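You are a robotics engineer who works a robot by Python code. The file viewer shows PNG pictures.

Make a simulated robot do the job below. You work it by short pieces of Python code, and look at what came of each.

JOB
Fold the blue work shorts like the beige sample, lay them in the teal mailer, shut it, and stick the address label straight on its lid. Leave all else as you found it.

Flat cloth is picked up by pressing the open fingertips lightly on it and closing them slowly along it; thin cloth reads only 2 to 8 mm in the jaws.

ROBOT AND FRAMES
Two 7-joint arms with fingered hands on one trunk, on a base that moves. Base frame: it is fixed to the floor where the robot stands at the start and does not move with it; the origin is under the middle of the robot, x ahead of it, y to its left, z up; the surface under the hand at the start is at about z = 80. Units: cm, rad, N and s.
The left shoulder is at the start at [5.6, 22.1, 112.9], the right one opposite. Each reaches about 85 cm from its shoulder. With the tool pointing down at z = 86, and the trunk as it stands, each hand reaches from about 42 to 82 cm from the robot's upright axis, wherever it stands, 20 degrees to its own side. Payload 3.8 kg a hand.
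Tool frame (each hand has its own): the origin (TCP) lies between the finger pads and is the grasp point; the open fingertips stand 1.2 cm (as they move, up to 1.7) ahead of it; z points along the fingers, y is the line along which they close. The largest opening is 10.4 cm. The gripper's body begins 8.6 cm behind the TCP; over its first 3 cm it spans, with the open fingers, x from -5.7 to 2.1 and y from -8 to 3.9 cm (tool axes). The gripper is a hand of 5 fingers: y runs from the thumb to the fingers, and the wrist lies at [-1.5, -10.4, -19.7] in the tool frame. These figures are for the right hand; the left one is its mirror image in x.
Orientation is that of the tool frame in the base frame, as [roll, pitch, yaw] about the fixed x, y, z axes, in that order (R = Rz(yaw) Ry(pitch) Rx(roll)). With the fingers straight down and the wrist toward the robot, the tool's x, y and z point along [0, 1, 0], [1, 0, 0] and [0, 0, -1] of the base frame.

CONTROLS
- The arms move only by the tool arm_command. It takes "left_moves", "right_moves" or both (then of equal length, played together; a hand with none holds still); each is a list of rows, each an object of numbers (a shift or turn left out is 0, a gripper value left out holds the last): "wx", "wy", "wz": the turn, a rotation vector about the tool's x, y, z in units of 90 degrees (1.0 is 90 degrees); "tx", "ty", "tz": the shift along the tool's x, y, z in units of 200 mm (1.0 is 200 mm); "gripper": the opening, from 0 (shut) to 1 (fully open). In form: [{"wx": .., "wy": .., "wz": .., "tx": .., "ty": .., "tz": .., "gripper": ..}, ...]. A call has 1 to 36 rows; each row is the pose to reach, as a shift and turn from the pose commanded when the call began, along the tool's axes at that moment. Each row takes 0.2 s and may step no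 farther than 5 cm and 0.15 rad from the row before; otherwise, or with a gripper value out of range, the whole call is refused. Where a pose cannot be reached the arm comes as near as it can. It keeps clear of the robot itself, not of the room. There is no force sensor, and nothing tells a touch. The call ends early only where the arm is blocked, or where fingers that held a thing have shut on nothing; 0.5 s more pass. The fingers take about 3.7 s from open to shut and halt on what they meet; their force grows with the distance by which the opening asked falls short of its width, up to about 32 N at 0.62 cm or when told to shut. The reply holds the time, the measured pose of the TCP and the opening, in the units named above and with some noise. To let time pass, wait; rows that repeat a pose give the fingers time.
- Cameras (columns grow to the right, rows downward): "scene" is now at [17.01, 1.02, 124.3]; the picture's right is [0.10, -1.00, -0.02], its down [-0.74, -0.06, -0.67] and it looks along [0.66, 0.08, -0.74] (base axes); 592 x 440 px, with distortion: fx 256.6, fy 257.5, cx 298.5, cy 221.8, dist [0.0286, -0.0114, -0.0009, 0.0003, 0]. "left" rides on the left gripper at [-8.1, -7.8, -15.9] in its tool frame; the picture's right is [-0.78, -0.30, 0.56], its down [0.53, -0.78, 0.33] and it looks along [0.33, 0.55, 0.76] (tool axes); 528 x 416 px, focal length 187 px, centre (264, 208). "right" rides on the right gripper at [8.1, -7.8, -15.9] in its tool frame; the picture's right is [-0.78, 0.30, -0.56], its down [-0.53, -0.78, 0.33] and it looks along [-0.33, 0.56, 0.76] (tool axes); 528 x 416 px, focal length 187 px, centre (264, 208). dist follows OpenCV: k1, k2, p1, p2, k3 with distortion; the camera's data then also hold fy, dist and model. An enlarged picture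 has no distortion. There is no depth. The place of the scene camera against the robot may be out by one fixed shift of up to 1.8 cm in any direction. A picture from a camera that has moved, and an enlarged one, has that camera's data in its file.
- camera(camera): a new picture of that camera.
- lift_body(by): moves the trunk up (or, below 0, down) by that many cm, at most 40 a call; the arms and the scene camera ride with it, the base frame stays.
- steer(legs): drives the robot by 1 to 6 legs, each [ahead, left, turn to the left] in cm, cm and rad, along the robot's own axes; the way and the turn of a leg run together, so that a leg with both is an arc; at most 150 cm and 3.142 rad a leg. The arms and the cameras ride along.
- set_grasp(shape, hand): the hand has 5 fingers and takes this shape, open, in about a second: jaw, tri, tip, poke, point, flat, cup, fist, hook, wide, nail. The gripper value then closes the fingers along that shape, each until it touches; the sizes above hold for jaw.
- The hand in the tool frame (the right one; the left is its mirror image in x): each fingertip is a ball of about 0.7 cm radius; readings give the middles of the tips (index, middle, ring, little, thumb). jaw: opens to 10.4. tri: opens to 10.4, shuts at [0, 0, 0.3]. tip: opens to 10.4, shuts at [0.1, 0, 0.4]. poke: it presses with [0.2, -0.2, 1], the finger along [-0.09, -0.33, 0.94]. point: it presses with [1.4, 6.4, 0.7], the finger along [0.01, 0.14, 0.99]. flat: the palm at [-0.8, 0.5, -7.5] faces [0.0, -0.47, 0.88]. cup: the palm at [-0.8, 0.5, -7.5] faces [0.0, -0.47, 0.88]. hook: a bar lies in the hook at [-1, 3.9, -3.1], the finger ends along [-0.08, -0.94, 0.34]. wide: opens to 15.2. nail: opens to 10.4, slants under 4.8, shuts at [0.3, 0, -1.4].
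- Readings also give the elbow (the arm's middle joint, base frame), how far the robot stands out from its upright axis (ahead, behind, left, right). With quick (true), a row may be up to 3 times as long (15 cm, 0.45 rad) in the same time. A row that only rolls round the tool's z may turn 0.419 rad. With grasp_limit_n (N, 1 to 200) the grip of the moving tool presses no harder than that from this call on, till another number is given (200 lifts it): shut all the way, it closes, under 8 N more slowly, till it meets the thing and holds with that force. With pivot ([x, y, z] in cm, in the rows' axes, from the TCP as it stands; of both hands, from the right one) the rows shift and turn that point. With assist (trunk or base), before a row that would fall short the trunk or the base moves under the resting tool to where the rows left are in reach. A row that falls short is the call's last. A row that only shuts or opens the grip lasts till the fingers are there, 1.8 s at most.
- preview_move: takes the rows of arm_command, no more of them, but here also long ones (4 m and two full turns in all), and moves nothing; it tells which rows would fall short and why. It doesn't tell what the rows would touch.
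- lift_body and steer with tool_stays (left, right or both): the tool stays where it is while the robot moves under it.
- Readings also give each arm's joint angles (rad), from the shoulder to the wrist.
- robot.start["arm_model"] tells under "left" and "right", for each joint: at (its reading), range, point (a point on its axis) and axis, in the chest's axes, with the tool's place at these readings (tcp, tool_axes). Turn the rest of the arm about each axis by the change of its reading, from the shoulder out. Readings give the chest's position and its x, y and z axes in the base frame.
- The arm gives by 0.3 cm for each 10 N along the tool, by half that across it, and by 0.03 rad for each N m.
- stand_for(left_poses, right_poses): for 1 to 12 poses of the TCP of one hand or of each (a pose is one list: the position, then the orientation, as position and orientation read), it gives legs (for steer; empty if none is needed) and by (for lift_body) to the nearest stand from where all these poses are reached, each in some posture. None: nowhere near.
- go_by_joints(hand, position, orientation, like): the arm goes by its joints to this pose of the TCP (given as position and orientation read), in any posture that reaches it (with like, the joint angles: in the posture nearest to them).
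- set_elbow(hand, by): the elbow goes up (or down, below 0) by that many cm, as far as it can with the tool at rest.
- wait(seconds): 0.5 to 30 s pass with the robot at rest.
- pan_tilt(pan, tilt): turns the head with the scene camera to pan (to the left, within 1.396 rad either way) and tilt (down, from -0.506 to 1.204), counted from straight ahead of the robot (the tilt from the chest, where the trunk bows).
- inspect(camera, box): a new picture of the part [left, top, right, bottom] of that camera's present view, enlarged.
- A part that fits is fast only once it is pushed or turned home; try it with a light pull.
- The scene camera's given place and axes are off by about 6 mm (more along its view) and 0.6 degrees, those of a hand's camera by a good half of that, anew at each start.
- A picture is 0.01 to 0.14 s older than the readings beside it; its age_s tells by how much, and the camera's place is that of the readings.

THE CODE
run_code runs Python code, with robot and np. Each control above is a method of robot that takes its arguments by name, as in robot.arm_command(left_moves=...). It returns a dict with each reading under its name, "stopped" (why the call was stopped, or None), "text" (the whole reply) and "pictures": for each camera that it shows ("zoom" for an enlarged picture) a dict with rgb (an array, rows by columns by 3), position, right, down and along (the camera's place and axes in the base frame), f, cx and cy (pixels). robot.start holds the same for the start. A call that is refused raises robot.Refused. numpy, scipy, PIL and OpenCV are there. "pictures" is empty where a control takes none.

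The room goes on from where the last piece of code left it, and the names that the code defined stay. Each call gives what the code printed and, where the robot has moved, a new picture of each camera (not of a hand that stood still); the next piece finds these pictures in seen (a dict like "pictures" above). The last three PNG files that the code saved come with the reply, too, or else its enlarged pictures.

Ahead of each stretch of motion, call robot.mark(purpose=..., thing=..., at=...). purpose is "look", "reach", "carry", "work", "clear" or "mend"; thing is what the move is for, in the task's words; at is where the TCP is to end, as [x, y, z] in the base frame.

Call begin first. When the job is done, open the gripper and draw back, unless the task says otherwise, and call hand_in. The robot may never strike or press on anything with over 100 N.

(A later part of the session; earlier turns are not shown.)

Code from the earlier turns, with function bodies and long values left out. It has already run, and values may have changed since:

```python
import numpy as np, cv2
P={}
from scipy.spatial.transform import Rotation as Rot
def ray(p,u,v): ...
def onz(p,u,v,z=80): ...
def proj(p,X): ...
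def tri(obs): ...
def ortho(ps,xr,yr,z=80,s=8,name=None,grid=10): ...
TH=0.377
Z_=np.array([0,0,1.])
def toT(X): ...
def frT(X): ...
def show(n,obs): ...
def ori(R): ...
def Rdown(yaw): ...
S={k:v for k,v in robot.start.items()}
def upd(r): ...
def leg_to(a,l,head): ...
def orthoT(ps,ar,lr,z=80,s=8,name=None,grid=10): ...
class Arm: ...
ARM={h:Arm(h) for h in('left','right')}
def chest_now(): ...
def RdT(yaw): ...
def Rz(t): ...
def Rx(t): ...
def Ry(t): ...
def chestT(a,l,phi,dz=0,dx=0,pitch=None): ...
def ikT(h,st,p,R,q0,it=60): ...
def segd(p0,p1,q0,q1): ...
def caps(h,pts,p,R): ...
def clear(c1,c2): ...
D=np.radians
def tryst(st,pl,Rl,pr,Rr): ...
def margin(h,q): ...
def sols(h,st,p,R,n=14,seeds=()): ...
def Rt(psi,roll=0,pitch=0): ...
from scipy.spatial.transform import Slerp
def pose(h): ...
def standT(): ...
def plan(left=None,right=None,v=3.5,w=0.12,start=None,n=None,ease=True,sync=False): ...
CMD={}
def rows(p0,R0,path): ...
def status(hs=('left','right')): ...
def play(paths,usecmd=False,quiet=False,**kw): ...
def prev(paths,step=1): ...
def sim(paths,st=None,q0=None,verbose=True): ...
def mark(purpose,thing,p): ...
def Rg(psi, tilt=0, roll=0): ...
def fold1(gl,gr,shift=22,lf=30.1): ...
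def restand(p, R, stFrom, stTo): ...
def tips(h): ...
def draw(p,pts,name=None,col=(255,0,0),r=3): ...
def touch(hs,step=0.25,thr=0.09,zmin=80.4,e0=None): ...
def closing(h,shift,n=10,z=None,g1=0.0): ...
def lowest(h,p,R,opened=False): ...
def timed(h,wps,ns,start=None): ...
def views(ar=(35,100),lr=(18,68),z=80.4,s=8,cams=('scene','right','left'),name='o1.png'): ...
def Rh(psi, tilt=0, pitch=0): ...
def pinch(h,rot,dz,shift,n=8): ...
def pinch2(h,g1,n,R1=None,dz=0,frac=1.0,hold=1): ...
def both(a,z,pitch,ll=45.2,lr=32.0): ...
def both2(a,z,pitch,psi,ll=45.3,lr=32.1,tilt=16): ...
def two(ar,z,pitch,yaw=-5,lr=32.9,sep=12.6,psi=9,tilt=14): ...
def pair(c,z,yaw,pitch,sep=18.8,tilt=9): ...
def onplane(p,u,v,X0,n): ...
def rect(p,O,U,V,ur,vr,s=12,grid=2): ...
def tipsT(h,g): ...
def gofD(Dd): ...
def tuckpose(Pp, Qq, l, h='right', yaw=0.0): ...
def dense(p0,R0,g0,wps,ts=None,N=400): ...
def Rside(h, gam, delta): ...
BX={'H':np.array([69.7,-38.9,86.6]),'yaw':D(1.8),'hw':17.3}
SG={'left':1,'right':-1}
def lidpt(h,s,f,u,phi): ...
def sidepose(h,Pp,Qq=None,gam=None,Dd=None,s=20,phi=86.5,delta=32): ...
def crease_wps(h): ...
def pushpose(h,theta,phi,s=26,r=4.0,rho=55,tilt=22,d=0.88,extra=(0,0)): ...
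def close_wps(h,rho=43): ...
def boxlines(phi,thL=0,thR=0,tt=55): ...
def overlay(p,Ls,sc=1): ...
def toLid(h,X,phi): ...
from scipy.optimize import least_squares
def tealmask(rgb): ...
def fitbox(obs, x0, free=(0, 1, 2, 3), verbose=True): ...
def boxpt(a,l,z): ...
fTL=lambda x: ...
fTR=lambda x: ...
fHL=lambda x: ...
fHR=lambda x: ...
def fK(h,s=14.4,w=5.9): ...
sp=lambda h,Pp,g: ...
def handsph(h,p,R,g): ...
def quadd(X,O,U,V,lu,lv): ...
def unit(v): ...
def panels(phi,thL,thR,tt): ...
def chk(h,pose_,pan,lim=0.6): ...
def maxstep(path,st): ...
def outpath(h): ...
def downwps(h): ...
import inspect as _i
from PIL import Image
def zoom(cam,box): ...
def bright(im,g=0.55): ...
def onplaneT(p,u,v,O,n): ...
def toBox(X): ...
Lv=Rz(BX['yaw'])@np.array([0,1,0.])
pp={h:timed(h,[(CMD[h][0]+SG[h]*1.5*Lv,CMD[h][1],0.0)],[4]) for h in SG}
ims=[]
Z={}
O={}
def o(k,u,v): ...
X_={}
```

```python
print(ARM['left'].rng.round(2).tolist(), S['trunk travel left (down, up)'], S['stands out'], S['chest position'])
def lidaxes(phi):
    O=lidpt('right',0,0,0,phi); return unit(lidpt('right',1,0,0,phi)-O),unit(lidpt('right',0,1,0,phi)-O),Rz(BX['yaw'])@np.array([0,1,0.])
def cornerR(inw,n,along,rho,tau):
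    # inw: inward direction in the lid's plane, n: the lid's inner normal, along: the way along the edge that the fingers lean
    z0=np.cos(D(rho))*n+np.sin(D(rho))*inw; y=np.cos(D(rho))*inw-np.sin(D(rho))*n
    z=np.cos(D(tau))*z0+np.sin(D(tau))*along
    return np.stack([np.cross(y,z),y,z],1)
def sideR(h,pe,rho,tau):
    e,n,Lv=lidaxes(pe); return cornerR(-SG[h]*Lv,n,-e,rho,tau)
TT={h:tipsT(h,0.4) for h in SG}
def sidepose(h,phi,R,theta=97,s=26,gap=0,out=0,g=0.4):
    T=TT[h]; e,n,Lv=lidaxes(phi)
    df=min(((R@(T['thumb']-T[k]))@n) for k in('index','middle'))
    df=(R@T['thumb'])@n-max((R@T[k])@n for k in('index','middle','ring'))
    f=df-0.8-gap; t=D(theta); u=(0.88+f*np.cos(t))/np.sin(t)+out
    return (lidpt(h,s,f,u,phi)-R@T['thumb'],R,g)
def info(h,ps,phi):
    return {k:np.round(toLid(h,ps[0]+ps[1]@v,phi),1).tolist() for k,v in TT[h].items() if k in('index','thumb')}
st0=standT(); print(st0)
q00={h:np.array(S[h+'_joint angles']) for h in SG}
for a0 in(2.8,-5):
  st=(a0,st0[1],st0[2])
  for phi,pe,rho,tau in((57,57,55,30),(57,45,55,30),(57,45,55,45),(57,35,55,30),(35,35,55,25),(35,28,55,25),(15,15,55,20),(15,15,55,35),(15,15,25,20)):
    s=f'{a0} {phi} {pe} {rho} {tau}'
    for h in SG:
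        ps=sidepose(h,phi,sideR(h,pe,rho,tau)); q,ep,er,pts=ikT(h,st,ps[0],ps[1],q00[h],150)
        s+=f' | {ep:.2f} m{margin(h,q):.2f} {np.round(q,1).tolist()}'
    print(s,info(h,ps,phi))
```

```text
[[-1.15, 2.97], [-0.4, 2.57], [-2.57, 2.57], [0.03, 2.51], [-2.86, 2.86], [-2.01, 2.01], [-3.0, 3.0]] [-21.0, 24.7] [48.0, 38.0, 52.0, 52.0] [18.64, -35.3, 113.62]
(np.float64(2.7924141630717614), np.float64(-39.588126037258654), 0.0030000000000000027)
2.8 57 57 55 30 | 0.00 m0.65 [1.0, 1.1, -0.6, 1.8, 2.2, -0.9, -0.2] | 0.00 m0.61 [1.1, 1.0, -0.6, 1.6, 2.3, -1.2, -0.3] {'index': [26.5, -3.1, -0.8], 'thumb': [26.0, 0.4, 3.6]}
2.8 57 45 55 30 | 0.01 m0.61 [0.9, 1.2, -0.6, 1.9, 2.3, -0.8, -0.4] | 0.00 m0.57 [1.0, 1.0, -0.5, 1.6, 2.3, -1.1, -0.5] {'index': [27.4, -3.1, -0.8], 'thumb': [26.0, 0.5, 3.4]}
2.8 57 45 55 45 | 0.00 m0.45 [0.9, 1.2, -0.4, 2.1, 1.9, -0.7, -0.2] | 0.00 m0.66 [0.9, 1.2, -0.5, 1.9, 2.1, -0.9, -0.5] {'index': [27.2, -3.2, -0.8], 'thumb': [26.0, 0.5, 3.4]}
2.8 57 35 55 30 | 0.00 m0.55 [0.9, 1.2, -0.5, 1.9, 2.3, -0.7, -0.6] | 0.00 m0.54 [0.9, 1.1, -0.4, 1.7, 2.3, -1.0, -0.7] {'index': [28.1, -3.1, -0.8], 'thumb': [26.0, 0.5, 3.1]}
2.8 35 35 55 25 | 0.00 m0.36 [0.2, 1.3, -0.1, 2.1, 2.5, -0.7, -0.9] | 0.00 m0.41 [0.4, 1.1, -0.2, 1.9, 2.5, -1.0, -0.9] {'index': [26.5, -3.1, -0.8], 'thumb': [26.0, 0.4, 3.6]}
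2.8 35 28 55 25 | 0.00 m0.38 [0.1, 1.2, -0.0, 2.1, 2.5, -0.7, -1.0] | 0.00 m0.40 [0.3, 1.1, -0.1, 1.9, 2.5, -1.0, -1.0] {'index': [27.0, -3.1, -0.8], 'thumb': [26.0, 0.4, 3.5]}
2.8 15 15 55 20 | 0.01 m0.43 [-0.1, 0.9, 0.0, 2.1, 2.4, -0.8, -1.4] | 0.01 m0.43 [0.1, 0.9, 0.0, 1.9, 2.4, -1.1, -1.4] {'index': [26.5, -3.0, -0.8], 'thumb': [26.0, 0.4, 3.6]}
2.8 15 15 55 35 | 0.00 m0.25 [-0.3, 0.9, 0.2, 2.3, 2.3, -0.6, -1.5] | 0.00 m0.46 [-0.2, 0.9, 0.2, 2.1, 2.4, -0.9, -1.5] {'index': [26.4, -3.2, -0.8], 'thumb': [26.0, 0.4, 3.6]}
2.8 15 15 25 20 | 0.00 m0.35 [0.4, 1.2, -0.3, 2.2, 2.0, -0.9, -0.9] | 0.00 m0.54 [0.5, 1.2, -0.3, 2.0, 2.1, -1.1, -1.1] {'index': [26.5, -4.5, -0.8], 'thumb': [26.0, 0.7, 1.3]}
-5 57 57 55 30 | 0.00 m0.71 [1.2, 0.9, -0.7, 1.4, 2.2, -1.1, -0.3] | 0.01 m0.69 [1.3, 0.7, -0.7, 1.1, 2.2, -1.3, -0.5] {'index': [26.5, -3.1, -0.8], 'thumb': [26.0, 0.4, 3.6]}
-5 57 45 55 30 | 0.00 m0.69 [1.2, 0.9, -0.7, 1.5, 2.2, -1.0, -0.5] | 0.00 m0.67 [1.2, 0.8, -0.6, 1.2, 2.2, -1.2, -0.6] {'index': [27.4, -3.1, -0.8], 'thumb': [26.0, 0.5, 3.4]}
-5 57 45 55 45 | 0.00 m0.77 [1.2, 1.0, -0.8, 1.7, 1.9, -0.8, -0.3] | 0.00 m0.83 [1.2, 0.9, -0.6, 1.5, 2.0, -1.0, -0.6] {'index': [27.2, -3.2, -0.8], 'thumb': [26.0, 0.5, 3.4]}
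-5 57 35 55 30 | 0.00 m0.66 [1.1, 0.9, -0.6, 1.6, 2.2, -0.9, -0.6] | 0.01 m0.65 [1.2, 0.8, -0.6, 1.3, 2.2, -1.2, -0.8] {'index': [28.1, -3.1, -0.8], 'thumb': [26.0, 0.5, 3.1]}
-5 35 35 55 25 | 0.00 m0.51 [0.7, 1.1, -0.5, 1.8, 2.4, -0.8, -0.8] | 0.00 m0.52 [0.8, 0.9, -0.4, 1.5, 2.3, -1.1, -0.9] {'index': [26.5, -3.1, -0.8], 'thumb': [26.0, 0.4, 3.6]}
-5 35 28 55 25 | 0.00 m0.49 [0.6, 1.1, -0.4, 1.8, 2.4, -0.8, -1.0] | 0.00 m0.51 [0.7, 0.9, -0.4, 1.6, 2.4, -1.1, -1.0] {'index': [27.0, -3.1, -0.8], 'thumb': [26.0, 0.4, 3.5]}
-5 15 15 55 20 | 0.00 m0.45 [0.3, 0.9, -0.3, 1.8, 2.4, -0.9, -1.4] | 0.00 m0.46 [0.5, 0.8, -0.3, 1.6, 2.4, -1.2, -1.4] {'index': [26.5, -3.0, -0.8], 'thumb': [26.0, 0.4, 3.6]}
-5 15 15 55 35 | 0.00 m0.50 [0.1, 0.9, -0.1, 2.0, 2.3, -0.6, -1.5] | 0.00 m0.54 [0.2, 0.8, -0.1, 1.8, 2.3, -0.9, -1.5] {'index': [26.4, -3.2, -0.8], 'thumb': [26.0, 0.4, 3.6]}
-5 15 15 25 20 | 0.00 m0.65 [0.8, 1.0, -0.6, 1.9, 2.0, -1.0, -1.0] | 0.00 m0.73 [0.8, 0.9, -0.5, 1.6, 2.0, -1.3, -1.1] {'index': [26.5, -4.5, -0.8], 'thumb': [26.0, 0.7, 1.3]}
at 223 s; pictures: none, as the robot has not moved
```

```python
def frontR(h,phi,rho,tau,yaw=0):
    e,n,Lv=lidaxes(phi); return Rz(D(-SG[h]*yaw))@cornerR(-e,n,-SG[h]*Lv,rho,tau)
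def lidxyz(s,f,l,phi):
    e,n,Lv=lidaxes(phi); return BX['H']+s*e+f*n+l*Lv
def frontpose(h,phi,R,tt=108,l=0,gap=0,out=0,g=0.4,LL=32.4):
    T=TT[h]; e,n,Lv=lidaxes(phi)
    df=(R@T['thumb'])@n-max((R@T[k])@n for k in('index','middle','ring'))
    f=df-0.8-gap; t=D(tt); u=(0.88+f*np.cos(t))/np.sin(t)+out
    return (lidxyz(LL+u,f,l,phi)-R@T['thumb'],R,g),f
h='right'
for a0 in(2.8,-4,-9):
  st=(a0,st0[1],st0[2])
  for rho,tau,yaw in((45,0,0),(45,25,0),(50,40,0),(45,0,30),(45,-15,40),(45,15,25),(45,30,20)):
    s=f'{a0} {rho} {tau} {yaw}'
    for l in(-6,4):
        ps,f=frontpose(h,10,frontR(h,10,rho,tau,yaw),l=l); q,ep,er,pts=ikT(h,st,ps[0],ps[1],np.array([0.3,1.0,-0.2,2.0,1.0,-0.8,-0.6]),200)
        s+=f' | {ep+30*er:.2f} m{margin(h,q):.2f} {np.round(q,1).tolist()} el{np.round(pts[3]).tolist()}'
    print(s,round(f,1))
h='left'
for a0 in(2.8,-4,-9):
  st=(a0,st0[1],st0[2])
  for psi,tilt,pitch in((0,0,0),(0,0,-15),(-30,0,0),(-90,0,0),(-90,15,0),(-60,15,0)):
    R=Rh(psi,tilt,pitch); p=boxpt(1.2,6,-2); q,ep,er,pts=ikT(h,st,p,R,q00[h],200)
    print(a0,psi,tilt,pitch,f'{ep+30*er:.2f} m{margin(h,q):.2f} {np.round(q,1).tolist()} el{np.round(pts[3]).tolist()}')
```

```text
2.8 45 0 0 | 7.04 m0.03 [-0.3, 0.1, -0.7, 2.5, -1.0, -0.9, 0.7] el[-3.0, -64.0, 86.0] | 0.00 m0.06 [-0.2, 0.1, -1.0, 2.5, -1.1, -1.1, 0.6] el[-0.0, -61.0, 85.0] 3.1
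2.8 45 25 0 | 8.03 m0.03 [-0.4, 0.1, -0.1, 2.5, 0.6, -0.6, -0.2] el[-6.0, -64.0, 87.0] | 3.73 m0.03 [-0.4, 0.1, -0.6, 2.5, -0.4, -0.7, 0.5] el[-4.0, -62.0, 86.0] 2.6
2.8 50 40 0 | 3.48 m0.03 [-0.5, 0.5, -0.0, 2.5, 1.2, -0.3, -0.3] el[-5.0, -75.0, 91.0] | 2.07 m0.03 [-0.4, 0.2, -0.4, 2.5, 0.4, -0.4, 0.0] el[-6.0, -66.0, 87.0] 2.6
2.8 45 0 30 | 7.76 m0.03 [-0.3, 0.4, -0.1, 2.5, 0.6, -0.7, -0.3] el[-0.0, -71.0, 86.0] | 3.29 m0.03 [-0.1, 0.2, -0.7, 2.5, -0.2, -0.9, 0.2] el[4.0, -67.0, 84.0] 2.9
2.8 45 -15 40 | 8.60 m0.03 [-0.3, 0.3, -0.2, 2.5, 0.4, -0.7, -0.5] el[-2.0, -70.0, 86.0] | 3.41 m0.03 [-0.1, 0.2, -0.8, 2.5, -0.4, -0.9, 0.1] el[4.0, -67.0, 84.0] 2.7
2.8 45 15 25 | 5.22 m0.03 [-0.3, 0.5, -0.1, 2.5, 0.9, -0.7, -0.2] el[1.0, -77.0, 89.0] | 3.15 m0.03 [-0.1, 0.3, -0.5, 2.5, 0.3, -0.8, 0.1] el[3.0, -68.0, 85.0] 2.9
2.8 45 30 20 | 2.05 m0.03 [-0.3, 0.7, 0.0, 2.5, 1.2, -0.6, -0.1] el[1.0, -81.0, 92.0] | 1.65 m0.03 [-0.1, 0.4, -0.4, 2.5, 0.6, -0.7, 0.1] el[3.0, -72.0, 86.0] 2.5
-4 45 0 0 | 1.31 m0.03 [-0.1, 0.2, -0.5, 2.5, -0.6, -1.1, 0.5] el[-3.0, -65.0, 84.0] | 0.00 m0.19 [0.0, 0.0, -0.8, 2.3, -0.8, -1.2, 0.6] el[-1.0, -60.0, 84.0] 3.1
-4 45 25 0 | 1.46 m0.03 [-0.2, 0.3, -0.2, 2.5, 0.3, -0.8, 0.3] el[-5.0, -69.0, 85.0] | 0.00 m0.08 [-0.1, 0.1, -0.5, 2.4, -0.2, -0.8, 0.5] el[-4.0, -63.0, 84.0] 2.6
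-4 50 40 0 | 0.00 m0.10 [-0.2, 0.5, -0.1, 2.4, 0.8, -0.5, 0.1] el[-6.0, -75.0, 88.0] | 0.00 m0.14 [-0.2, 0.2, -0.4, 2.4, 0.3, -0.5, 0.3] el[-5.0, -66.0, 85.0] 2.6
-4 45 0 30 | 0.70 m0.03 [-0.0, 0.5, -0.2, 2.5, 0.4, -0.8, 0.1] el[-0.0, -76.0, 87.0] | 0.00 m0.10 [0.1, 0.3, -0.6, 2.4, 0.0, -1.0, 0.2] el[3.0, -69.0, 84.0] 2.9
-4 45 -15 40 | 1.80 m0.03 [-0.0, 0.5, -0.3, 2.5, 0.3, -0.8, -0.1] el[-0.0, -75.0, 87.0] | 0.00 m0.09 [0.1, 0.3, -0.7, 2.4, -0.1, -1.0, 0.1] el[3.0, -68.0, 84.0] 2.7
-4 45 15 25 | 0.00 m0.08 [-0.0, 0.6, -0.2, 2.4, 0.8, -0.7, 0.1] el[-0.0, -78.0, 89.0] | 0.01 m0.13 [0.1, 0.4, -0.5, 2.4, 0.3, -0.9, 0.3] el[3.0, -71.0, 85.0] 2.9
-4 45 30 20 | 0.00 m0.18 [-0.0, 0.7, -0.1, 2.3, 1.1, -0.6, -0.0] el[-0.0, -80.0, 90.0] | 0.00 m0.18 [0.1, 0.4, -0.4, 2.3, 0.6, -0.7, 0.2] el[3.0, -72.0, 86.0] 2.5
-9 45 0 0 | 0.00 m0.13 [0.1, 0.1, -0.5, 2.4, -0.4, -1.1, 0.4] el[-4.0, -65.0, 84.0] | 0.00 m0.31 [0.2, -0.0, -0.7, 2.2, -0.7, -1.1, 0.6] el[-2.0, -59.0, 84.0] 3.1
-9 45 25 0 | 0.01 m0.14 [0.0, 0.3, -0.2, 2.4, 0.3, -0.8, 0.4] el[-5.0, -70.0, 85.0] | 0.00 m0.22 [0.1, 0.1, -0.5, 2.3, -0.1, -0.9, 0.5] el[-4.0, -63.0, 84.0] 2.6
-9 50 40 0 | 0.00 m0.25 [-0.0, 0.4, -0.1, 2.3, 0.9, -0.5, 0.1] el[-6.0, -74.0, 86.0] | 0.00 m0.28 [0.0, 0.2, -0.4, 2.2, 0.4, -0.6, 0.3] el[-5.0, -66.0, 84.0] 2.6
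-9 45 0 30 | 0.01 m0.17 [0.2, 0.5, -0.3, 2.3, 0.5, -0.8, 0.1] el[-1.0, -76.0, 87.0] | 0.00 m0.25 [0.3, 0.3, -0.6, 2.3, 0.1, -0.9, 0.2] el[2.0, -68.0, 85.0] 2.9
-9 45 -15 40 | 0.01 m0.13 [0.1, 0.5, -0.3, 2.4, 0.3, -0.8, -0.0] el[-1.0, -76.0, 87.0] | 0.01 m0.23 [0.3, 0.3, -0.6, 2.3, -0.0, -0.9, 0.1] el[2.0, -68.0, 85.0] 2.7
-9 45 15 25 | 0.00 m0.25 [0.2, 0.6, -0.2, 2.3, 0.8, -0.8, 0.1] el[-1.0, -77.0, 88.0] | 0.00 m0.29 [0.3, 0.3, -0.5, 2.2, 0.4, -0.9, 0.2] el[2.0, -70.0, 85.0] 2.9
-9 45 30 20 | 0.00 m0.34 [0.2, 0.6, -0.2, 2.2, 1.2, -0.7, -0.0] el[-1.0, -78.0, 89.0] | 0.00 m0.35 [0.3, 0.4, -0.4, 2.2, 0.7, -0.7, 0.2] el[2.0, -71.0, 86.0] 2.5
2.8 0 0 0 0.02 m0.04 [2.1, 0.1, -2.5, 1.2, 1.6, -0.6, 1.2] el[36.0, -17.0, 121.0]
2.8 0 0 -15 0.01 m0.48 [1.4, 0.1, -1.0, 0.8, 0.8, -1.3, 0.6] el[36.0, -18.0, 105.0]
2.8 -30 0 0 0.00 m0.73 [1.3, 0.3, -1.0, 1.1, 1.0, -1.0, 0.1] el[34.0, -10.0, 102.0]
2.8 -90 0 0 3.05 m0.33 [1.5, 0.1, -1.1, 0.4, 1.6, -1.4, -1.4] el[37.0, -18.0, 108.0]
2.8 -90 15 0 0.00 m0.63 [1.4, 0.2, -1.0, 0.8, 1.5, -1.2, -1.4] el[36.0, -13.0, 104.0]
2.8 -60 15 0 0.02 m0.76 [1.3, 0.4, -1.1, 1.1, 1.1, -1.0, -0.5] el[34.0, -10.0, 102.0]
-4 0 0 0 0.01 m0.42 [1.5, 0.0, -1.3, 0.5, 0.9, -1.0, 0.6] el[30.0, -20.0, 107.0]
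-4 0 0 -15 4.52 m0.12 [1.6, -0.2, -1.3, 0.2, 1.1, -1.1, 0.3] el[30.0, -25.0, 110.0]
-4 -30 0 0 0.17 m0.16 [1.5, -0.1, -1.0, 0.2, 1.2, -0.9, -0.4] el[30.0, -22.0, 109.0]
-4 -90 0 0 10.28 m0.33 [1.5, 0.1, -1.1, 0.4, 1.6, -1.3, -1.4] el[30.0, -18.0, 107.0]
-4 -90 15 0 4.97 m0.33 [1.5, 0.1, -1.1, 0.4, 1.6, -1.2, -1.6] el[30.0, -18.0, 107.0]
-4 -60 15 0 0.02 m0.22 [1.5, -0.0, -1.0, 0.3, 1.4, -0.9, -1.0] el[30.0, -21.0, 108.0]
-9 0 0 0 4.70 m0.03 [1.6, -0.2, -1.5, 0.1, 1.2, -0.8, 0.4] el[24.0, -26.0, 108.0]
-9 0 0 -15 10.38 m0.41 [1.6, 0.0, -1.4, 0.4, 1.1, -1.1, 0.5] el[25.0, -20.0, 108.0]
-9 -30 0 0 5.96 m0.11 [1.6, -0.1, -1.5, 0.1, 1.7, -0.8, -0.4] el[25.0, -23.0, 108.0]
-9 -90 0 0 15.59 m0.33 [1.5, 0.1, -1.1, 0.4, 1.6, -1.3, -1.4] el[25.0, -18.0, 107.0]
-9 -90 15 0 10.44 m0.33 [1.5, 0.1, -1.1, 0.4, 1.6, -1.1, -1.6] el[25.0, -18.0, 107.0]
-9 -60 15 0 6.06 m0.37 [1.5, 0.1, -1.3, 0.4, 1.6, -0.8, -0.9] el[25.0, -19.0, 107.0]
at 223 s; pictures: none, as the robot has not moved
```

```python
stN=(-4.5,-41.0,D(-5))
def ikrep(h,st,ps,q0,nm=''):
    q,ep,er,pts=ikT(h,st,ps[0],ps[1],np.array(q0,float),200); print(nm,h,f'{ep+30*er:.2f} m{margin(h,q):.2f} {np.round(q,1).tolist()} el{np.round(pts[3]).tolist()}'); return q
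def yawR(h,phi,rho,tau,yaw):
    e,n,Lv=lidaxes(phi); return Rot.from_rotvec(-n*D(SG[h]*yaw)).as_matrix()@sideR(h,phi,rho,tau)
for rho,tau,yaw in((48,0,50),(48,10,50),(48,0,60),(48,-15,60),(48,-10,70),(48,-25,75)):
    for l in(-6,0):
        R=yawR('right',10,rho,tau,yaw); ps,f=frontpose('right',10,R,l=l)
        ikrep('right',stN,ps,[0.3,1.0,-0.2,2.0,1.0,-0.8,-0.6],f'{rho} {tau} {yaw} {l} f{f:.1f} '+str({k:np.round(toLid('right',ps[0]+R@v,10),1).tolist() for k,v in TT['right'].items() if k in('index','ring')}))
ikrep('left',stN,(boxpt(1.2,3,-2),Rh(-20,0,5)),q00['left'],'rear')
for h in SG:
    for phi,pe,rho,tau in((57,50,55,30),(35,33,55,25),(15,15,55,20),(15,15,25,15)):
        ikrep(h,stN,sidepose(h,phi,sideR(h,pe,rho,tau),s=25),q00[h],str((phi,pe,rho,tau)))
```

```text
48 0 50 -6 f3.3 {'index': [29.7, -14.3, -0.8], 'ring': [27.7, -11.6, -1.1]} right 0.00 m0.19 [0.1, 0.6, -0.4, 2.3, 0.9, -0.7, -0.1] el[-0.0, -79.0, 88.0]
48 0 50 0 f3.3 {'index': [29.7, -20.3, -0.8], 'ring': [27.7, -17.6, -1.1]} right 0.00 m0.21 [0.2, 0.4, -0.5, 2.3, 0.6, -0.7, -0.0] el[1.0, -75.0, 86.0]
48 10 50 -6 f3.2 {'index': [29.6, -14.4, -0.8], 'ring': [28.0, -11.4, -1.5]} right 0.02 m0.11 [0.1, 0.5, -0.4, 2.4, 0.5, -0.7, -0.0] el[-2.0, -77.0, 87.0]
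48 10 50 0 f3.2 {'index': [29.6, -20.4, -0.8], 'ring': [28.0, -17.4, -1.5]} right 0.00 m0.15 [0.1, 0.4, -0.6, 2.4, 0.2, -0.8, 0.1] el[-0.0, -72.0, 85.0]
48 0 60 -6 f3.3 {'index': [29.2, -13.8, -0.8], 'ring': [27.7, -10.8, -1.1]} right 0.00 m0.12 [0.1, 0.5, -0.4, 2.4, 0.5, -0.7, 0.1] el[-2.0, -76.0, 86.0]
48 0 60 0 f3.3 {'index': [29.2, -19.8, -0.8], 'ring': [27.7, -16.8, -1.1]} right 0.01 m0.15 [0.1, 0.3, -0.5, 2.4, 0.2, -0.8, 0.1] el[-1.0, -71.0, 85.0]
48 -15 60 -6 f3.1 {'index': [29.4, -13.8, -1.1], 'ring': [27.3, -11.1, -0.8]} right 0.00 m0.23 [0.1, 0.6, -0.3, 2.3, 1.0, -0.6, -0.1] el[-1.0, -79.0, 88.0]
48 -15 60 0 f3.1 {'index': [29.4, -19.8, -1.1], 'ring': [27.3, -17.1, -0.8]} right 0.00 m0.24 [0.2, 0.4, -0.5, 2.3, 0.7, -0.7, 0.0] el[1.0, -75.0, 86.0]
48 -10 70 -6 f3.2 {'index': [28.9, -13.3, -1.0], 'ring': [27.6, -10.1, -0.9]} right 0.00 m0.11 [0.0, 0.4, -0.3, 2.4, 0.4, -0.7, 0.2] el[-3.0, -74.0, 86.0]
48 -10 70 0 f3.2 {'index': [28.9, -19.3, -1.0], 'ring': [27.6, -16.1, -0.9]} right 0.00 m0.15 [0.1, 0.3, -0.5, 2.4, 0.2, -0.8, 0.2] el[-2.0, -70.0, 84.0]
48 -25 75 -6 f2.8 {'index': [29.0, -12.9, -1.4], 'ring': [27.4, -10.0, -0.8]} right 0.00 m0.18 [0.0, 0.5, -0.3, 2.3, 0.8, -0.6, 0.1] el[-3.0, -76.0, 87.0]
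48 -25 75 0 f2.8 {'index': [29.0, -18.9, -1.4], 'ring': [27.4, -16.0, -0.8]} right 0.01 m0.19 [0.1, 0.3, -0.4, 2.3, 0.5, -0.7, 0.2] el[-2.0, -72.0, 85.0]
rear left 0.01 m0.65 [1.3, 0.2, -1.0, 0.8, 0.8, -0.9, 0.2] el[30.0, -17.0, 103.0]
(57, 50, 55, 30) left 0.01 m0.62 [1.1, 1.1, -0.6, 1.6, 2.2, -1.0, -0.4] el[18.0, 4.0, 105.0]
(35, 33, 55, 25) left 0.00 m0.37 [0.4, 1.2, -0.2, 1.8, 2.5, -0.8, -1.0] el[11.0, 7.0, 102.0]
(15, 15, 55, 20) left 0.00 m0.40 [0.1, 1.0, -0.0, 1.8, 2.5, -0.9, -1.4] el[7.0, 4.0, 96.0]
(15, 15, 25, 15) left 0.00 m0.69 [0.7, 1.1, -0.5, 1.8, 2.1, -1.1, -1.0] el[14.0, 6.0, 102.0]
(57, 50, 55, 30) right 0.01 m0.72 [1.3, 0.6, -0.7, 1.1, 2.1, -1.3, -0.6] el[21.0, -81.0, 105.0]
(35, 33, 55, 25) right 0.00 m0.59 [0.9, 0.8, -0.6, 1.5, 2.3, -1.1, -0.9] el[14.0, -84.0, 99.0]
(15, 15, 55, 20) right 0.00 m0.53 [0.6, 0.7, -0.4, 1.5, 2.3, -1.2, -1.4] el[10.0, -83.0, 94.0]
(15, 15, 25, 15) right 0.00 m0.62 [1.0, 0.7, -0.7, 1.5, 2.0, -1.4, -1.1] el[16.0, -83.0, 100.0]
at 223 s; pictures: none, as the robot has not moved
```

```python
mark('mend','teal mailer lid (sprang back): stand for corner grips',pose('right')[0]+[-7,-5,0])
upd(robot.steer(legs=[leg_to(stN[0],stN[1],TH+stN[2])])); CMD.clear()
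print(standT()); status()
PH0=57.3
Rs_={h:sideR(h,50,55,30) for h in SG}
def idxpose(h,phi,R,s,u,f,g=0.4): return (lidpt(h,s,f,u,phi)-R@TT[h]['index'],R,g)
wp={}
for h in SG:
    p,R=pose(h); Rm=Slerp([0,1],Rot.from_matrix([R,Rs_[h]]))(0.6).as_matrix()
    wp[h]=[idxpose(h,PH0,Rm,25.5,5.5,7,0.25),idxpose(h,PH0,Rs_[h],26,4.2,0.5,0.4),idxpose(h,PH0,Rs_[h],26,1.6,-1.8,0.4)]
pa=plan(left=wp['left'],right=wp['right'],v=2.6,w=0.1)
print(len(pa['left'])); sim(pa)
for h in SG:
    for i,x in enumerate(pa[h]): print(h,i,np.round(x[0],1),round(x[2],2),chk(h,x,panels(PH0,70,70,55),1.5))
print(robot.preview_move(left_moves=rows(*pose('left'),pa['left']),right_moves=rows(*pose('right'),pa['right']))['text'][:300])
```

```text
(np.float64(-4.737990650060097), np.float64(-41.05924919673938), -0.08900000000000002)
left [ 38.53 -26.8   95.03] w=0.0 q [-0.148, 0.881, 0.201, 2.047, 2.442, -0.991, -1.632]
right [ 37.13 -66.93  94.96] w=0.0 q [0.075, 0.878, 0.126, 1.803, 2.459, -1.246, -1.625]
14
worst {'left': 0.02, 'right': 0.01} margin {'left': 0.27, 'right': 0.41} clear 32.2 elbow z {'left': 95, 'right': 95} {'left': [1.04, 1.06, -0.51, 1.42, 2.25, -1.13, -0.5], 'right': [1.42, 0.56, -0.67, 0.86, 2.11, -1.41, -0.67]}
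left 0 [ 38.9 -26.1  95.3] 0.01 []
left 1 [ 39.8 -24.7  95.9] 0.03 []
left 2 [ 41.  -22.9  96.8] 0.06 []
left 3 [ 42.2 -21.1  97.7] 0.09 []
left 4 [ 43.5 -19.4  98.7] 0.12 []
left 5 [ 44.9 -17.9  99.8] 0.16 []
left 6 [ 46.4 -16.8 101. ] 0.2 []
left 7 [ 48.  -16.3 102.4] 0.25 []
left 8 [ 49.3 -16.4 103.6] 0.29 []
left 9 [ 50.5 -16.6 104.9] 0.33 []
left 10 [ 51.8 -17.  106.1] 0.37 []
left 11 [ 53.3 -17.9 107.1] 0.4 []
left 12 [ 54.3 -19.2 107.7] 0.4 []
left 13 [ 54.7 -19.8 108. ] 0.4 []
right 0 [ 37.8 -66.9  95.2] 0.01 []
right 1 [ 39.1 -66.9  95.9] 0.03 []
right 2 [ 41.  -66.9  96.7] 0.06 []
right 3 [ 42.9 -66.8  97.7] 0.09 []
right 4 [ 44.8 -66.8  98.7] 0.12 []
right 5 [ 46.8 -66.7  99.8] 0.16 []
right 6 [ 48.8 -66.5 101.1] 0.2 []
right 7 [ 50.7 -66.3 102.4] 0.25 []
right 8 [ 52.2 -66.1 103.7] 0.29 []
right 9 [ 53.4 -65.7 104.9] 0.33 []
right 10 [ 54.6 -65.2 106.1] 0.38 []
right 11 [ 56.  -64.1 107.2] 0.4 []
right 12 [ 56.8 -62.7 107.7] 0.4 []
right 13 [ 57.1 -62.  108. ] 0.4 []
every row is in reach
left fingertips at the last pose, as now bent (base frame): [[57.8, 0.8, 108.1], [58.9, 2.1, 107.3], [59.8, 3.4, 106.9], [60.5, 5.3, 107.1], [57.6, 1.8, 107.4]]
right fingertips at the last pose, as now bent (base frame): [[75.2, -36.2, 108.3], [76.9, -36.2, 107.4], [78.4, -36.
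at 225 s; pictures: scene, right, left
```

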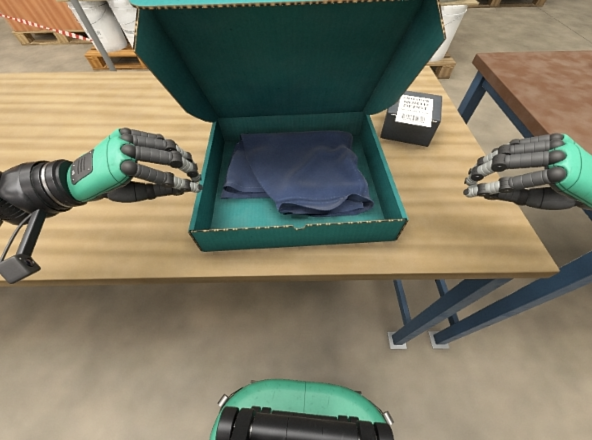

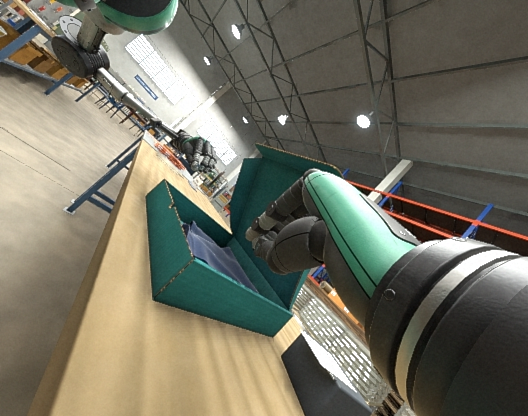

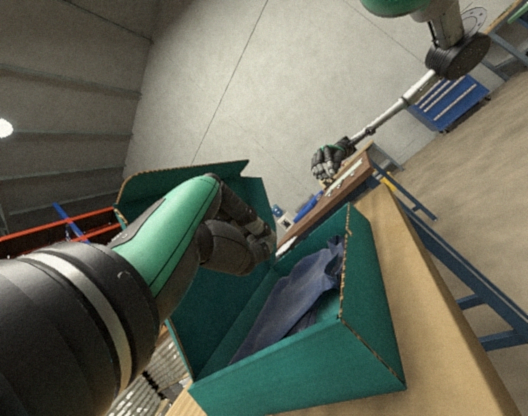

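```python
mark('reach','teal mailer lid and side flaps',pa['right'][-1][0])
play(pa)
upd(robot.pan_tilt(pan=0.16,tilt=0.6))
print(S['left_fingertips'],S['right_fingertips'])
def ovs(phi,th=70,tt=55,cams=('left','right'),sc=2,name='ov.png'):
    ims=[]
    for c in cams:
        p=robot.camera(camera=c)['pictures'][c]; P['e'+c]=p
        im=overlay(p,boxlines(phi,th,th,tt),sc); ims.append(im)
    w=max(i.shape[1] for i in ims); ims=[np.pad(i,((0,0),(0,w-i.shape[1]),(0,0))) for i in ims]
    Image.fromarray(np.vstack(ims)).save(name)
ovs(PH0)
```

```text
left [ 54.6  -19.87 108.03] w=3.88 err=[-0.1  -0.02  0.06] rot=[ 0.001 -0.001 -0.002] q [0.986, 1.033, -0.415, 1.44, 2.194, -1.155, -0.475]
right [ 57.06 -62.03 108.07] w=4.07 err=[-0.08  0.01  0.1 ] rot=[ 0.002 -0.001 -0.001] q [1.391, 0.572, -0.654, 0.906, 2.107, -1.401, -0.658]
[[-0.62, 2.61, 0.42], [1.14, 2.66, 0.43], [2.76, 2.8, -0.01], [4.22, 3.07, -1.17], [0.02, -2.85, 0.35]] [[0.62, 2.85, 0.37], [-1.08, 2.8, 0.37], [-2.71, 2.79, -0.06], [-4.27, 3.05, -1.2], [0.05, -2.81, 0.33]]
at 229 s; pictures: scene, right, left, ov.png
```

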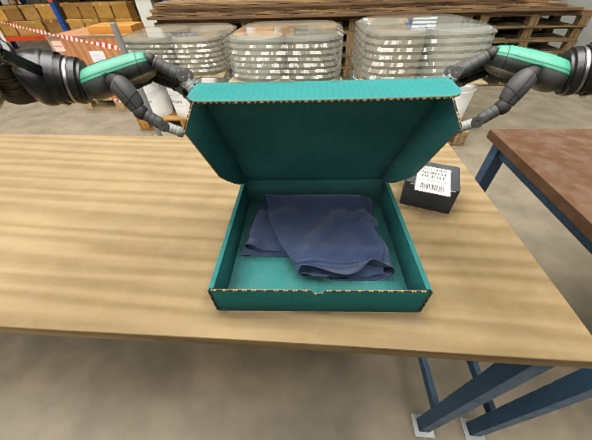

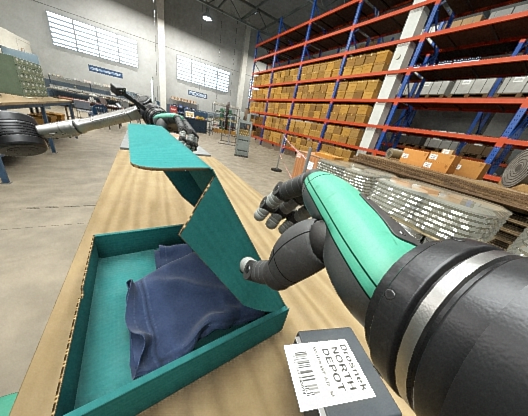

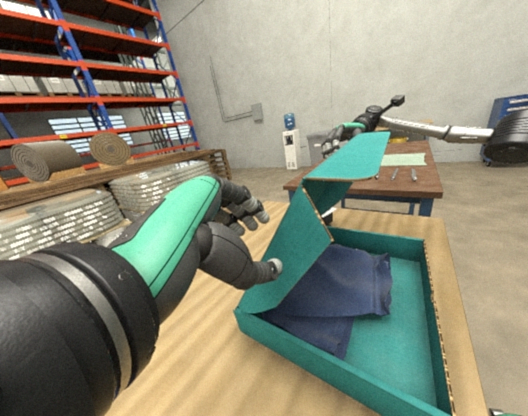

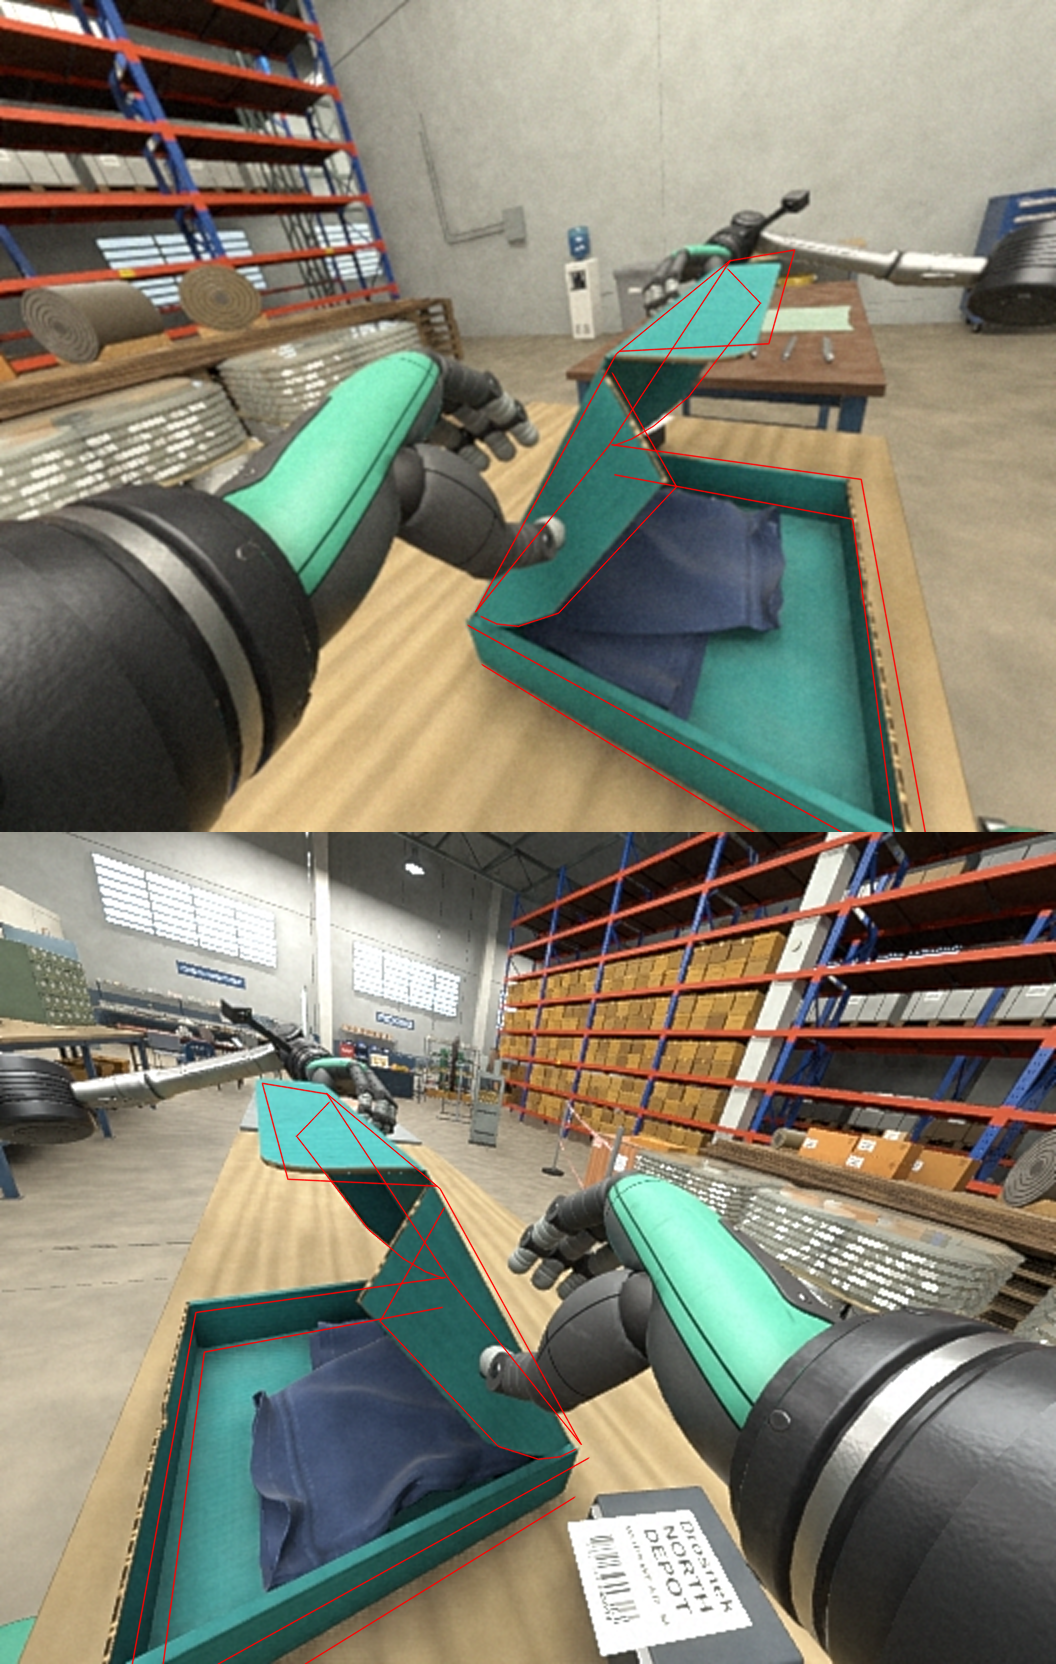

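```python
P['lab_r2']=zoom('right',[270,320,392,416]); P['lab_s2']=zoom('scene',[385,150,485,225])
Image.fromarray(np.hstack([P['lab_r2']['rgb'],P['lab_s2']['rgb'][:416]])).save('lab.png')
Z['l1']=zoom('left',[280,120,450,254]); Z['l2']=zoom('left',[215,255,335,350]); Z['l3']=zoom('left',[360,300,500,410])
Z['r1']=zoom('right',[80,115,250,249]); Z['r2']=zoom('right',[195,250,315,345]); Z['r3']=zoom('right',[30,300,170,410])
Image.fromarray(np.vstack([np.hstack([bright(Z[c+k]['rgb'],.7) for k in'123']) for c in'lr'])).save('z2.png')
for h in SG: print(h,toT(P['e'+h]['position']))
```

```text
left [ 43.59  -8.06 118.86]
right [ 47.48 -75.05 119.01]
at 229 s; pictures: lab.png, z2.png
```

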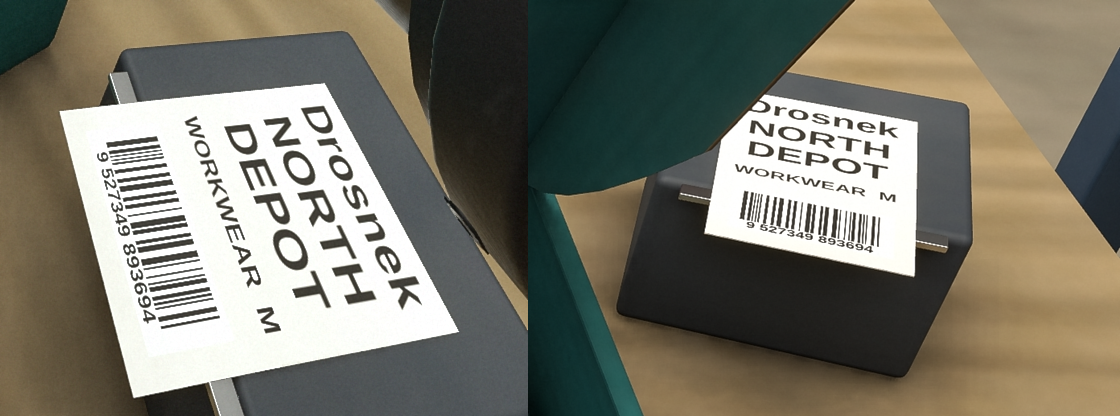

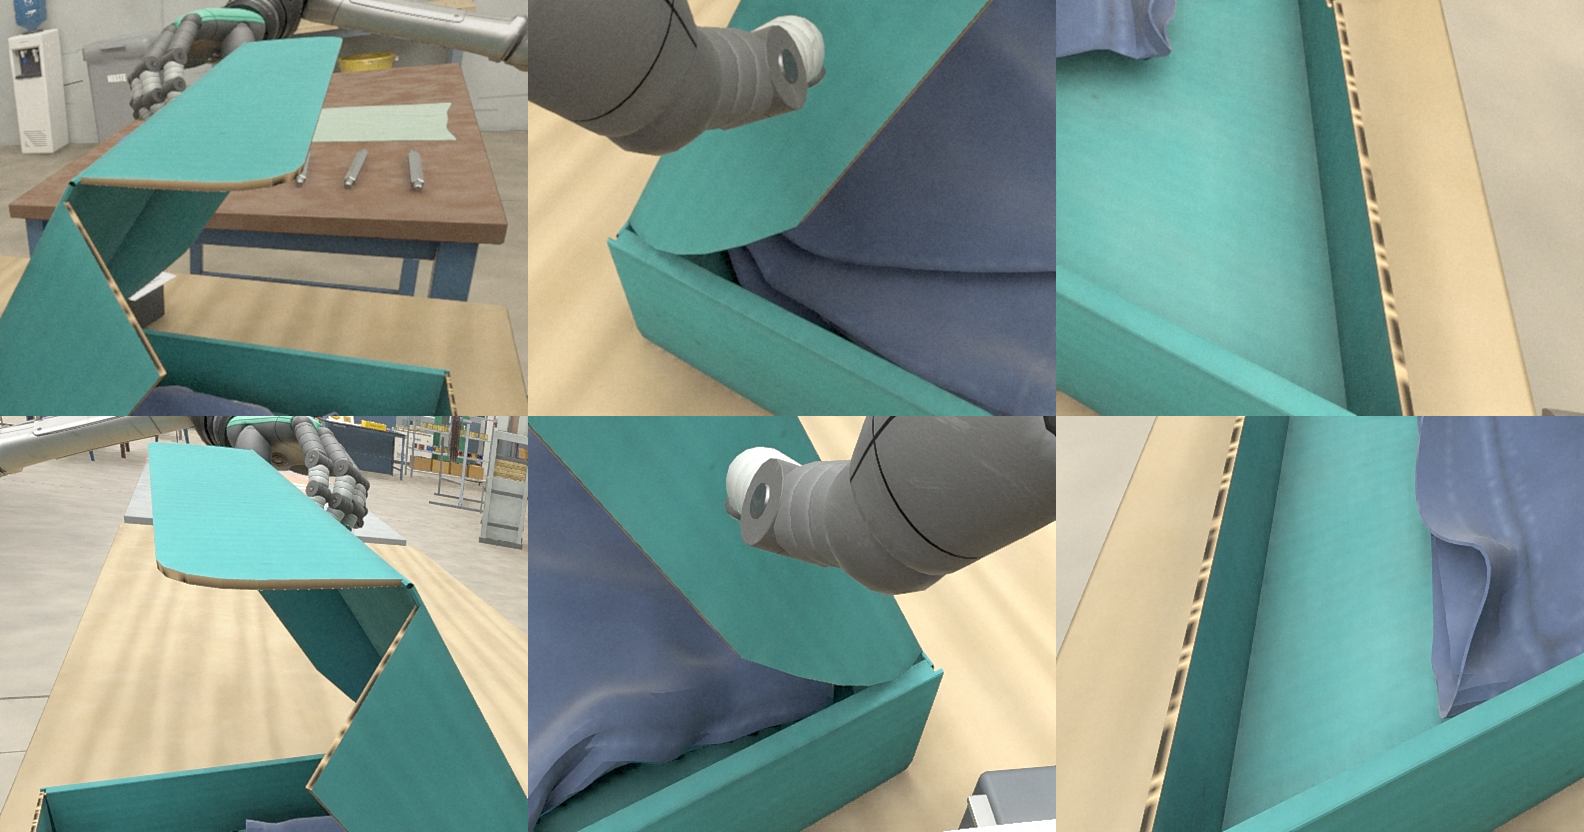

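```python
def resid(obs,off):
    out=[]
    for (p,u,v),X in obs:
        o_,d=ray(p,u,v); Y=frT(X+off); out+=list((Y-o_)-d*((Y-o_)@d))
    return out
def fl(h,th,phi): return lidpt(h,29.75,6*np.sin(D(th)),6*np.cos(D(th)),phi)
def model(x):
    phi,W,Dp,Hh,thl,thr=x[6:12]
    L=[(o('l1',72,181),lidpt('left',32.45,0,0,phi)),(o('l1',243,41),lidpt('right',32.45,0,0,phi)),(o('l1',162,377),fl('left',thl,phi)),(o('l1',449,372),boxpt(-Dp,-W,Hh)),(o('l2',608,240),boxpt(0,W,Hh)),(o('l2',637,332),boxpt(0,W,Hh-6.5))]
    R=[(o('r1',412,582),lidpt('right',32.45,0,0,phi)),(o('r1',252,451),lidpt('left',32.45,0,0,phi)),(o('r1',311,789),fl('right',thr,phi)),(o('r1',41,790),boxpt(-Dp,W,Hh)),(o('r2',943,672),boxpt(0,-W,Hh)),(o('r2',908,768),boxpt(0,-W,Hh-6.5))]
    return np.r_[resid(L,x[:3]),resid(R,x[3:6]),(x[7]-18.5)*0.5,(x[8]-33)*0.5,(x[9]-0)*0.5]
s_=least_squares(model,[0,0,0,0,0,0,57.3,18.5,33,0,70,70]); print(np.round(s_.x,2)); print(np.round(np.linalg.norm(s_.fun[:-3].reshape(-1,3),axis=1),2))
print('lidL',toBox(toT(tri([o('l1',72,181),o('r1',252,451)])[0])),'lidR',toBox(toT(tri([o('l1',243,41),o('r1',412,582)])[0])))
```

```text
[ 0.91 -0.6  -1.   -0.78  0.82  0.29 58.1  18.83 32.64 -0.08 73.08 67.  ]
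[0.42 0.23 0.13 0.16 0.11 0.14 0.03 0.24 0.14 0.18 0.05 0.26]
lidL [-17.64935248  19.10765179  27.7       ] lidR [-16.74882259 -13.56836917  27.02      ]
at 229 s; pictures: none, as the robot has not moved
```

```python
OFF={'left':np.array([0.5,-0.3,-0.6]),'right':np.array([-0.5,0.4,0.2])}
def sp(h,phi,theta=96,gap=0,s=25.5):
    pe=np.interp(phi,[15,35,57.5],[15,33,50]); tau=np.interp(phi,[15,35,57.5],[20,25,30])
    p,R,g=sidepose(h,phi,sideR(h,pe,55,tau),theta=theta,s=s,gap=gap); return (p+OFF[h],R,g)
pb={h:timed(h,[sp(h,57.5,90,0.5),sp(h,54,96,0.1),sp(h,48)],[4,2,3]) for h in SG}
for h in SG:
    for i,x in enumerate(pb[h]): print(h,i,np.round(x[0],1),info(h,(x[0]-OFF[h],x[1]),np.interp(i,[3,5,8],[57.5,54,48])))
mark('work','teal mailer lid, side flaps in',pb['right'][-1][0])
play(pb,usecmd=True)
def ovs(phi,th=70,tt=55,cams=('left','right'),sc=2,name='ov.png'):
    ims=[]
    for c in cams:
        p=robot.camera(camera=c)['pictures'][c]; P['e'+c]=p
        Ls=[[np.array(x)+OFF.get(c,0) for x in L] for L in boxlines(phi,th,th,tt)]
        ims.append(overlay(p,Ls,sc))
    w=max(i.shape[1] for i in ims); ims=[np.pad(i,((0,0),(0,w-i.shape[1]),(0,0))) for i in ims]
    Image.fromarray(np.vstack(ims)).save(name)
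ovs(48,96)
```

```text
left 0 [ 54.8 -21.5 107.9] {'index': [26.8, 0.3, -1.6], 'thumb': [25.7, 3.8, 2.7]}
left 1 [ 54.8 -22.9 107.9] {'index': [26.7, -1.1, -1.5], 'thumb': [25.7, 2.5, 2.8]}
left 2 [ 54.8 -23.9 107.7] {'index': [26.6, -2.1, -1.4], 'thumb': [25.6, 1.5, 2.9]}
left 3 [ 54.8 -24.5 107.6] {'index': [26.5, -2.7, -1.3], 'thumb': [25.5, 0.9, 3.0]}
left 4 [ 54.2 -24.7 107.1] {'index': [26.5, -2.9, -1.3], 'thumb': [25.5, 0.6, 3.0]}
left 5 [ 53.2 -24.9 106.4] {'index': [26.5, -3.0, -0.9], 'thumb': [25.5, 0.5, 3.4]}
left 6 [ 52.5 -25.  105.8] {'index': [26.4, -3.1, -0.8], 'thumb': [25.5, 0.5, 3.5]}
left 7 [ 51.8 -25.  105.1] {'index': [26.4, -3.1, -0.8], 'thumb': [25.5, 0.5, 3.5]}
left 8 [ 51.2 -25.  104.5] {'index': [26.4, -3.0, -0.8], 'thumb': [25.5, 0.5, 3.5]}
right 0 [ 57.  -60.3 108.2] {'index': [25.8, 0.3, -2.1], 'thumb': [24.8, 3.9, 2.2]}
right 1 [ 56.7 -58.9 108.3] {'index': [26.0, -1.1, -2.0], 'thumb': [25.0, 2.4, 2.3]}
right 2 [ 56.3 -57.9 108.4] {'index': [26.3, -2.2, -1.7], 'thumb': [25.2, 1.4, 2.6]}
right 3 [ 55.8 -57.4 108.4] {'index': [26.5, -2.7, -1.3], 'thumb': [25.5, 0.9, 3.0]}
right 4 [ 55.  -57.2 107.9] {'index': [26.6, -2.9, -1.2], 'thumb': [25.6, 0.6, 3.1]}
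right 5 [ 54.1 -57.1 107.2] {'index': [26.5, -3.0, -0.9], 'thumb': [25.5, 0.5, 3.4]}
right 6 [ 53.4 -57.2 106.6] {'index': [26.4, -3.1, -0.8], 'thumb': [25.5, 0.5, 3.5]}
right 7 [ 52.7 -57.2 105.9] {'index': [26.4, -3.1, -0.8], 'thumb': [25.5, 0.5, 3.5]}
right 8 [ 52.1 -57.3 105.3] {'index': [26.4, -3.0, -0.8], 'thumb': [25.5, 0.5, 3.5]}
left [ 51.14 -24.92 104.67] w=3.97 err=[-0.03  0.11  0.19] rot=[ 0.003 -0.002  0.002] q [0.716, 1.087, -0.328, 1.716, 2.236, -0.922, -0.574]
right [ 52.01 -57.44 105.36] w=4.05 err=[-0.06 -0.18  0.08] rot=[-0.003 -0.006 -0.   ] q [1.115, 0.702, -0.59, 1.367, 2.142, -1.183, -0.644]
at 232 s; pictures: scene, right, left, ov.png
```

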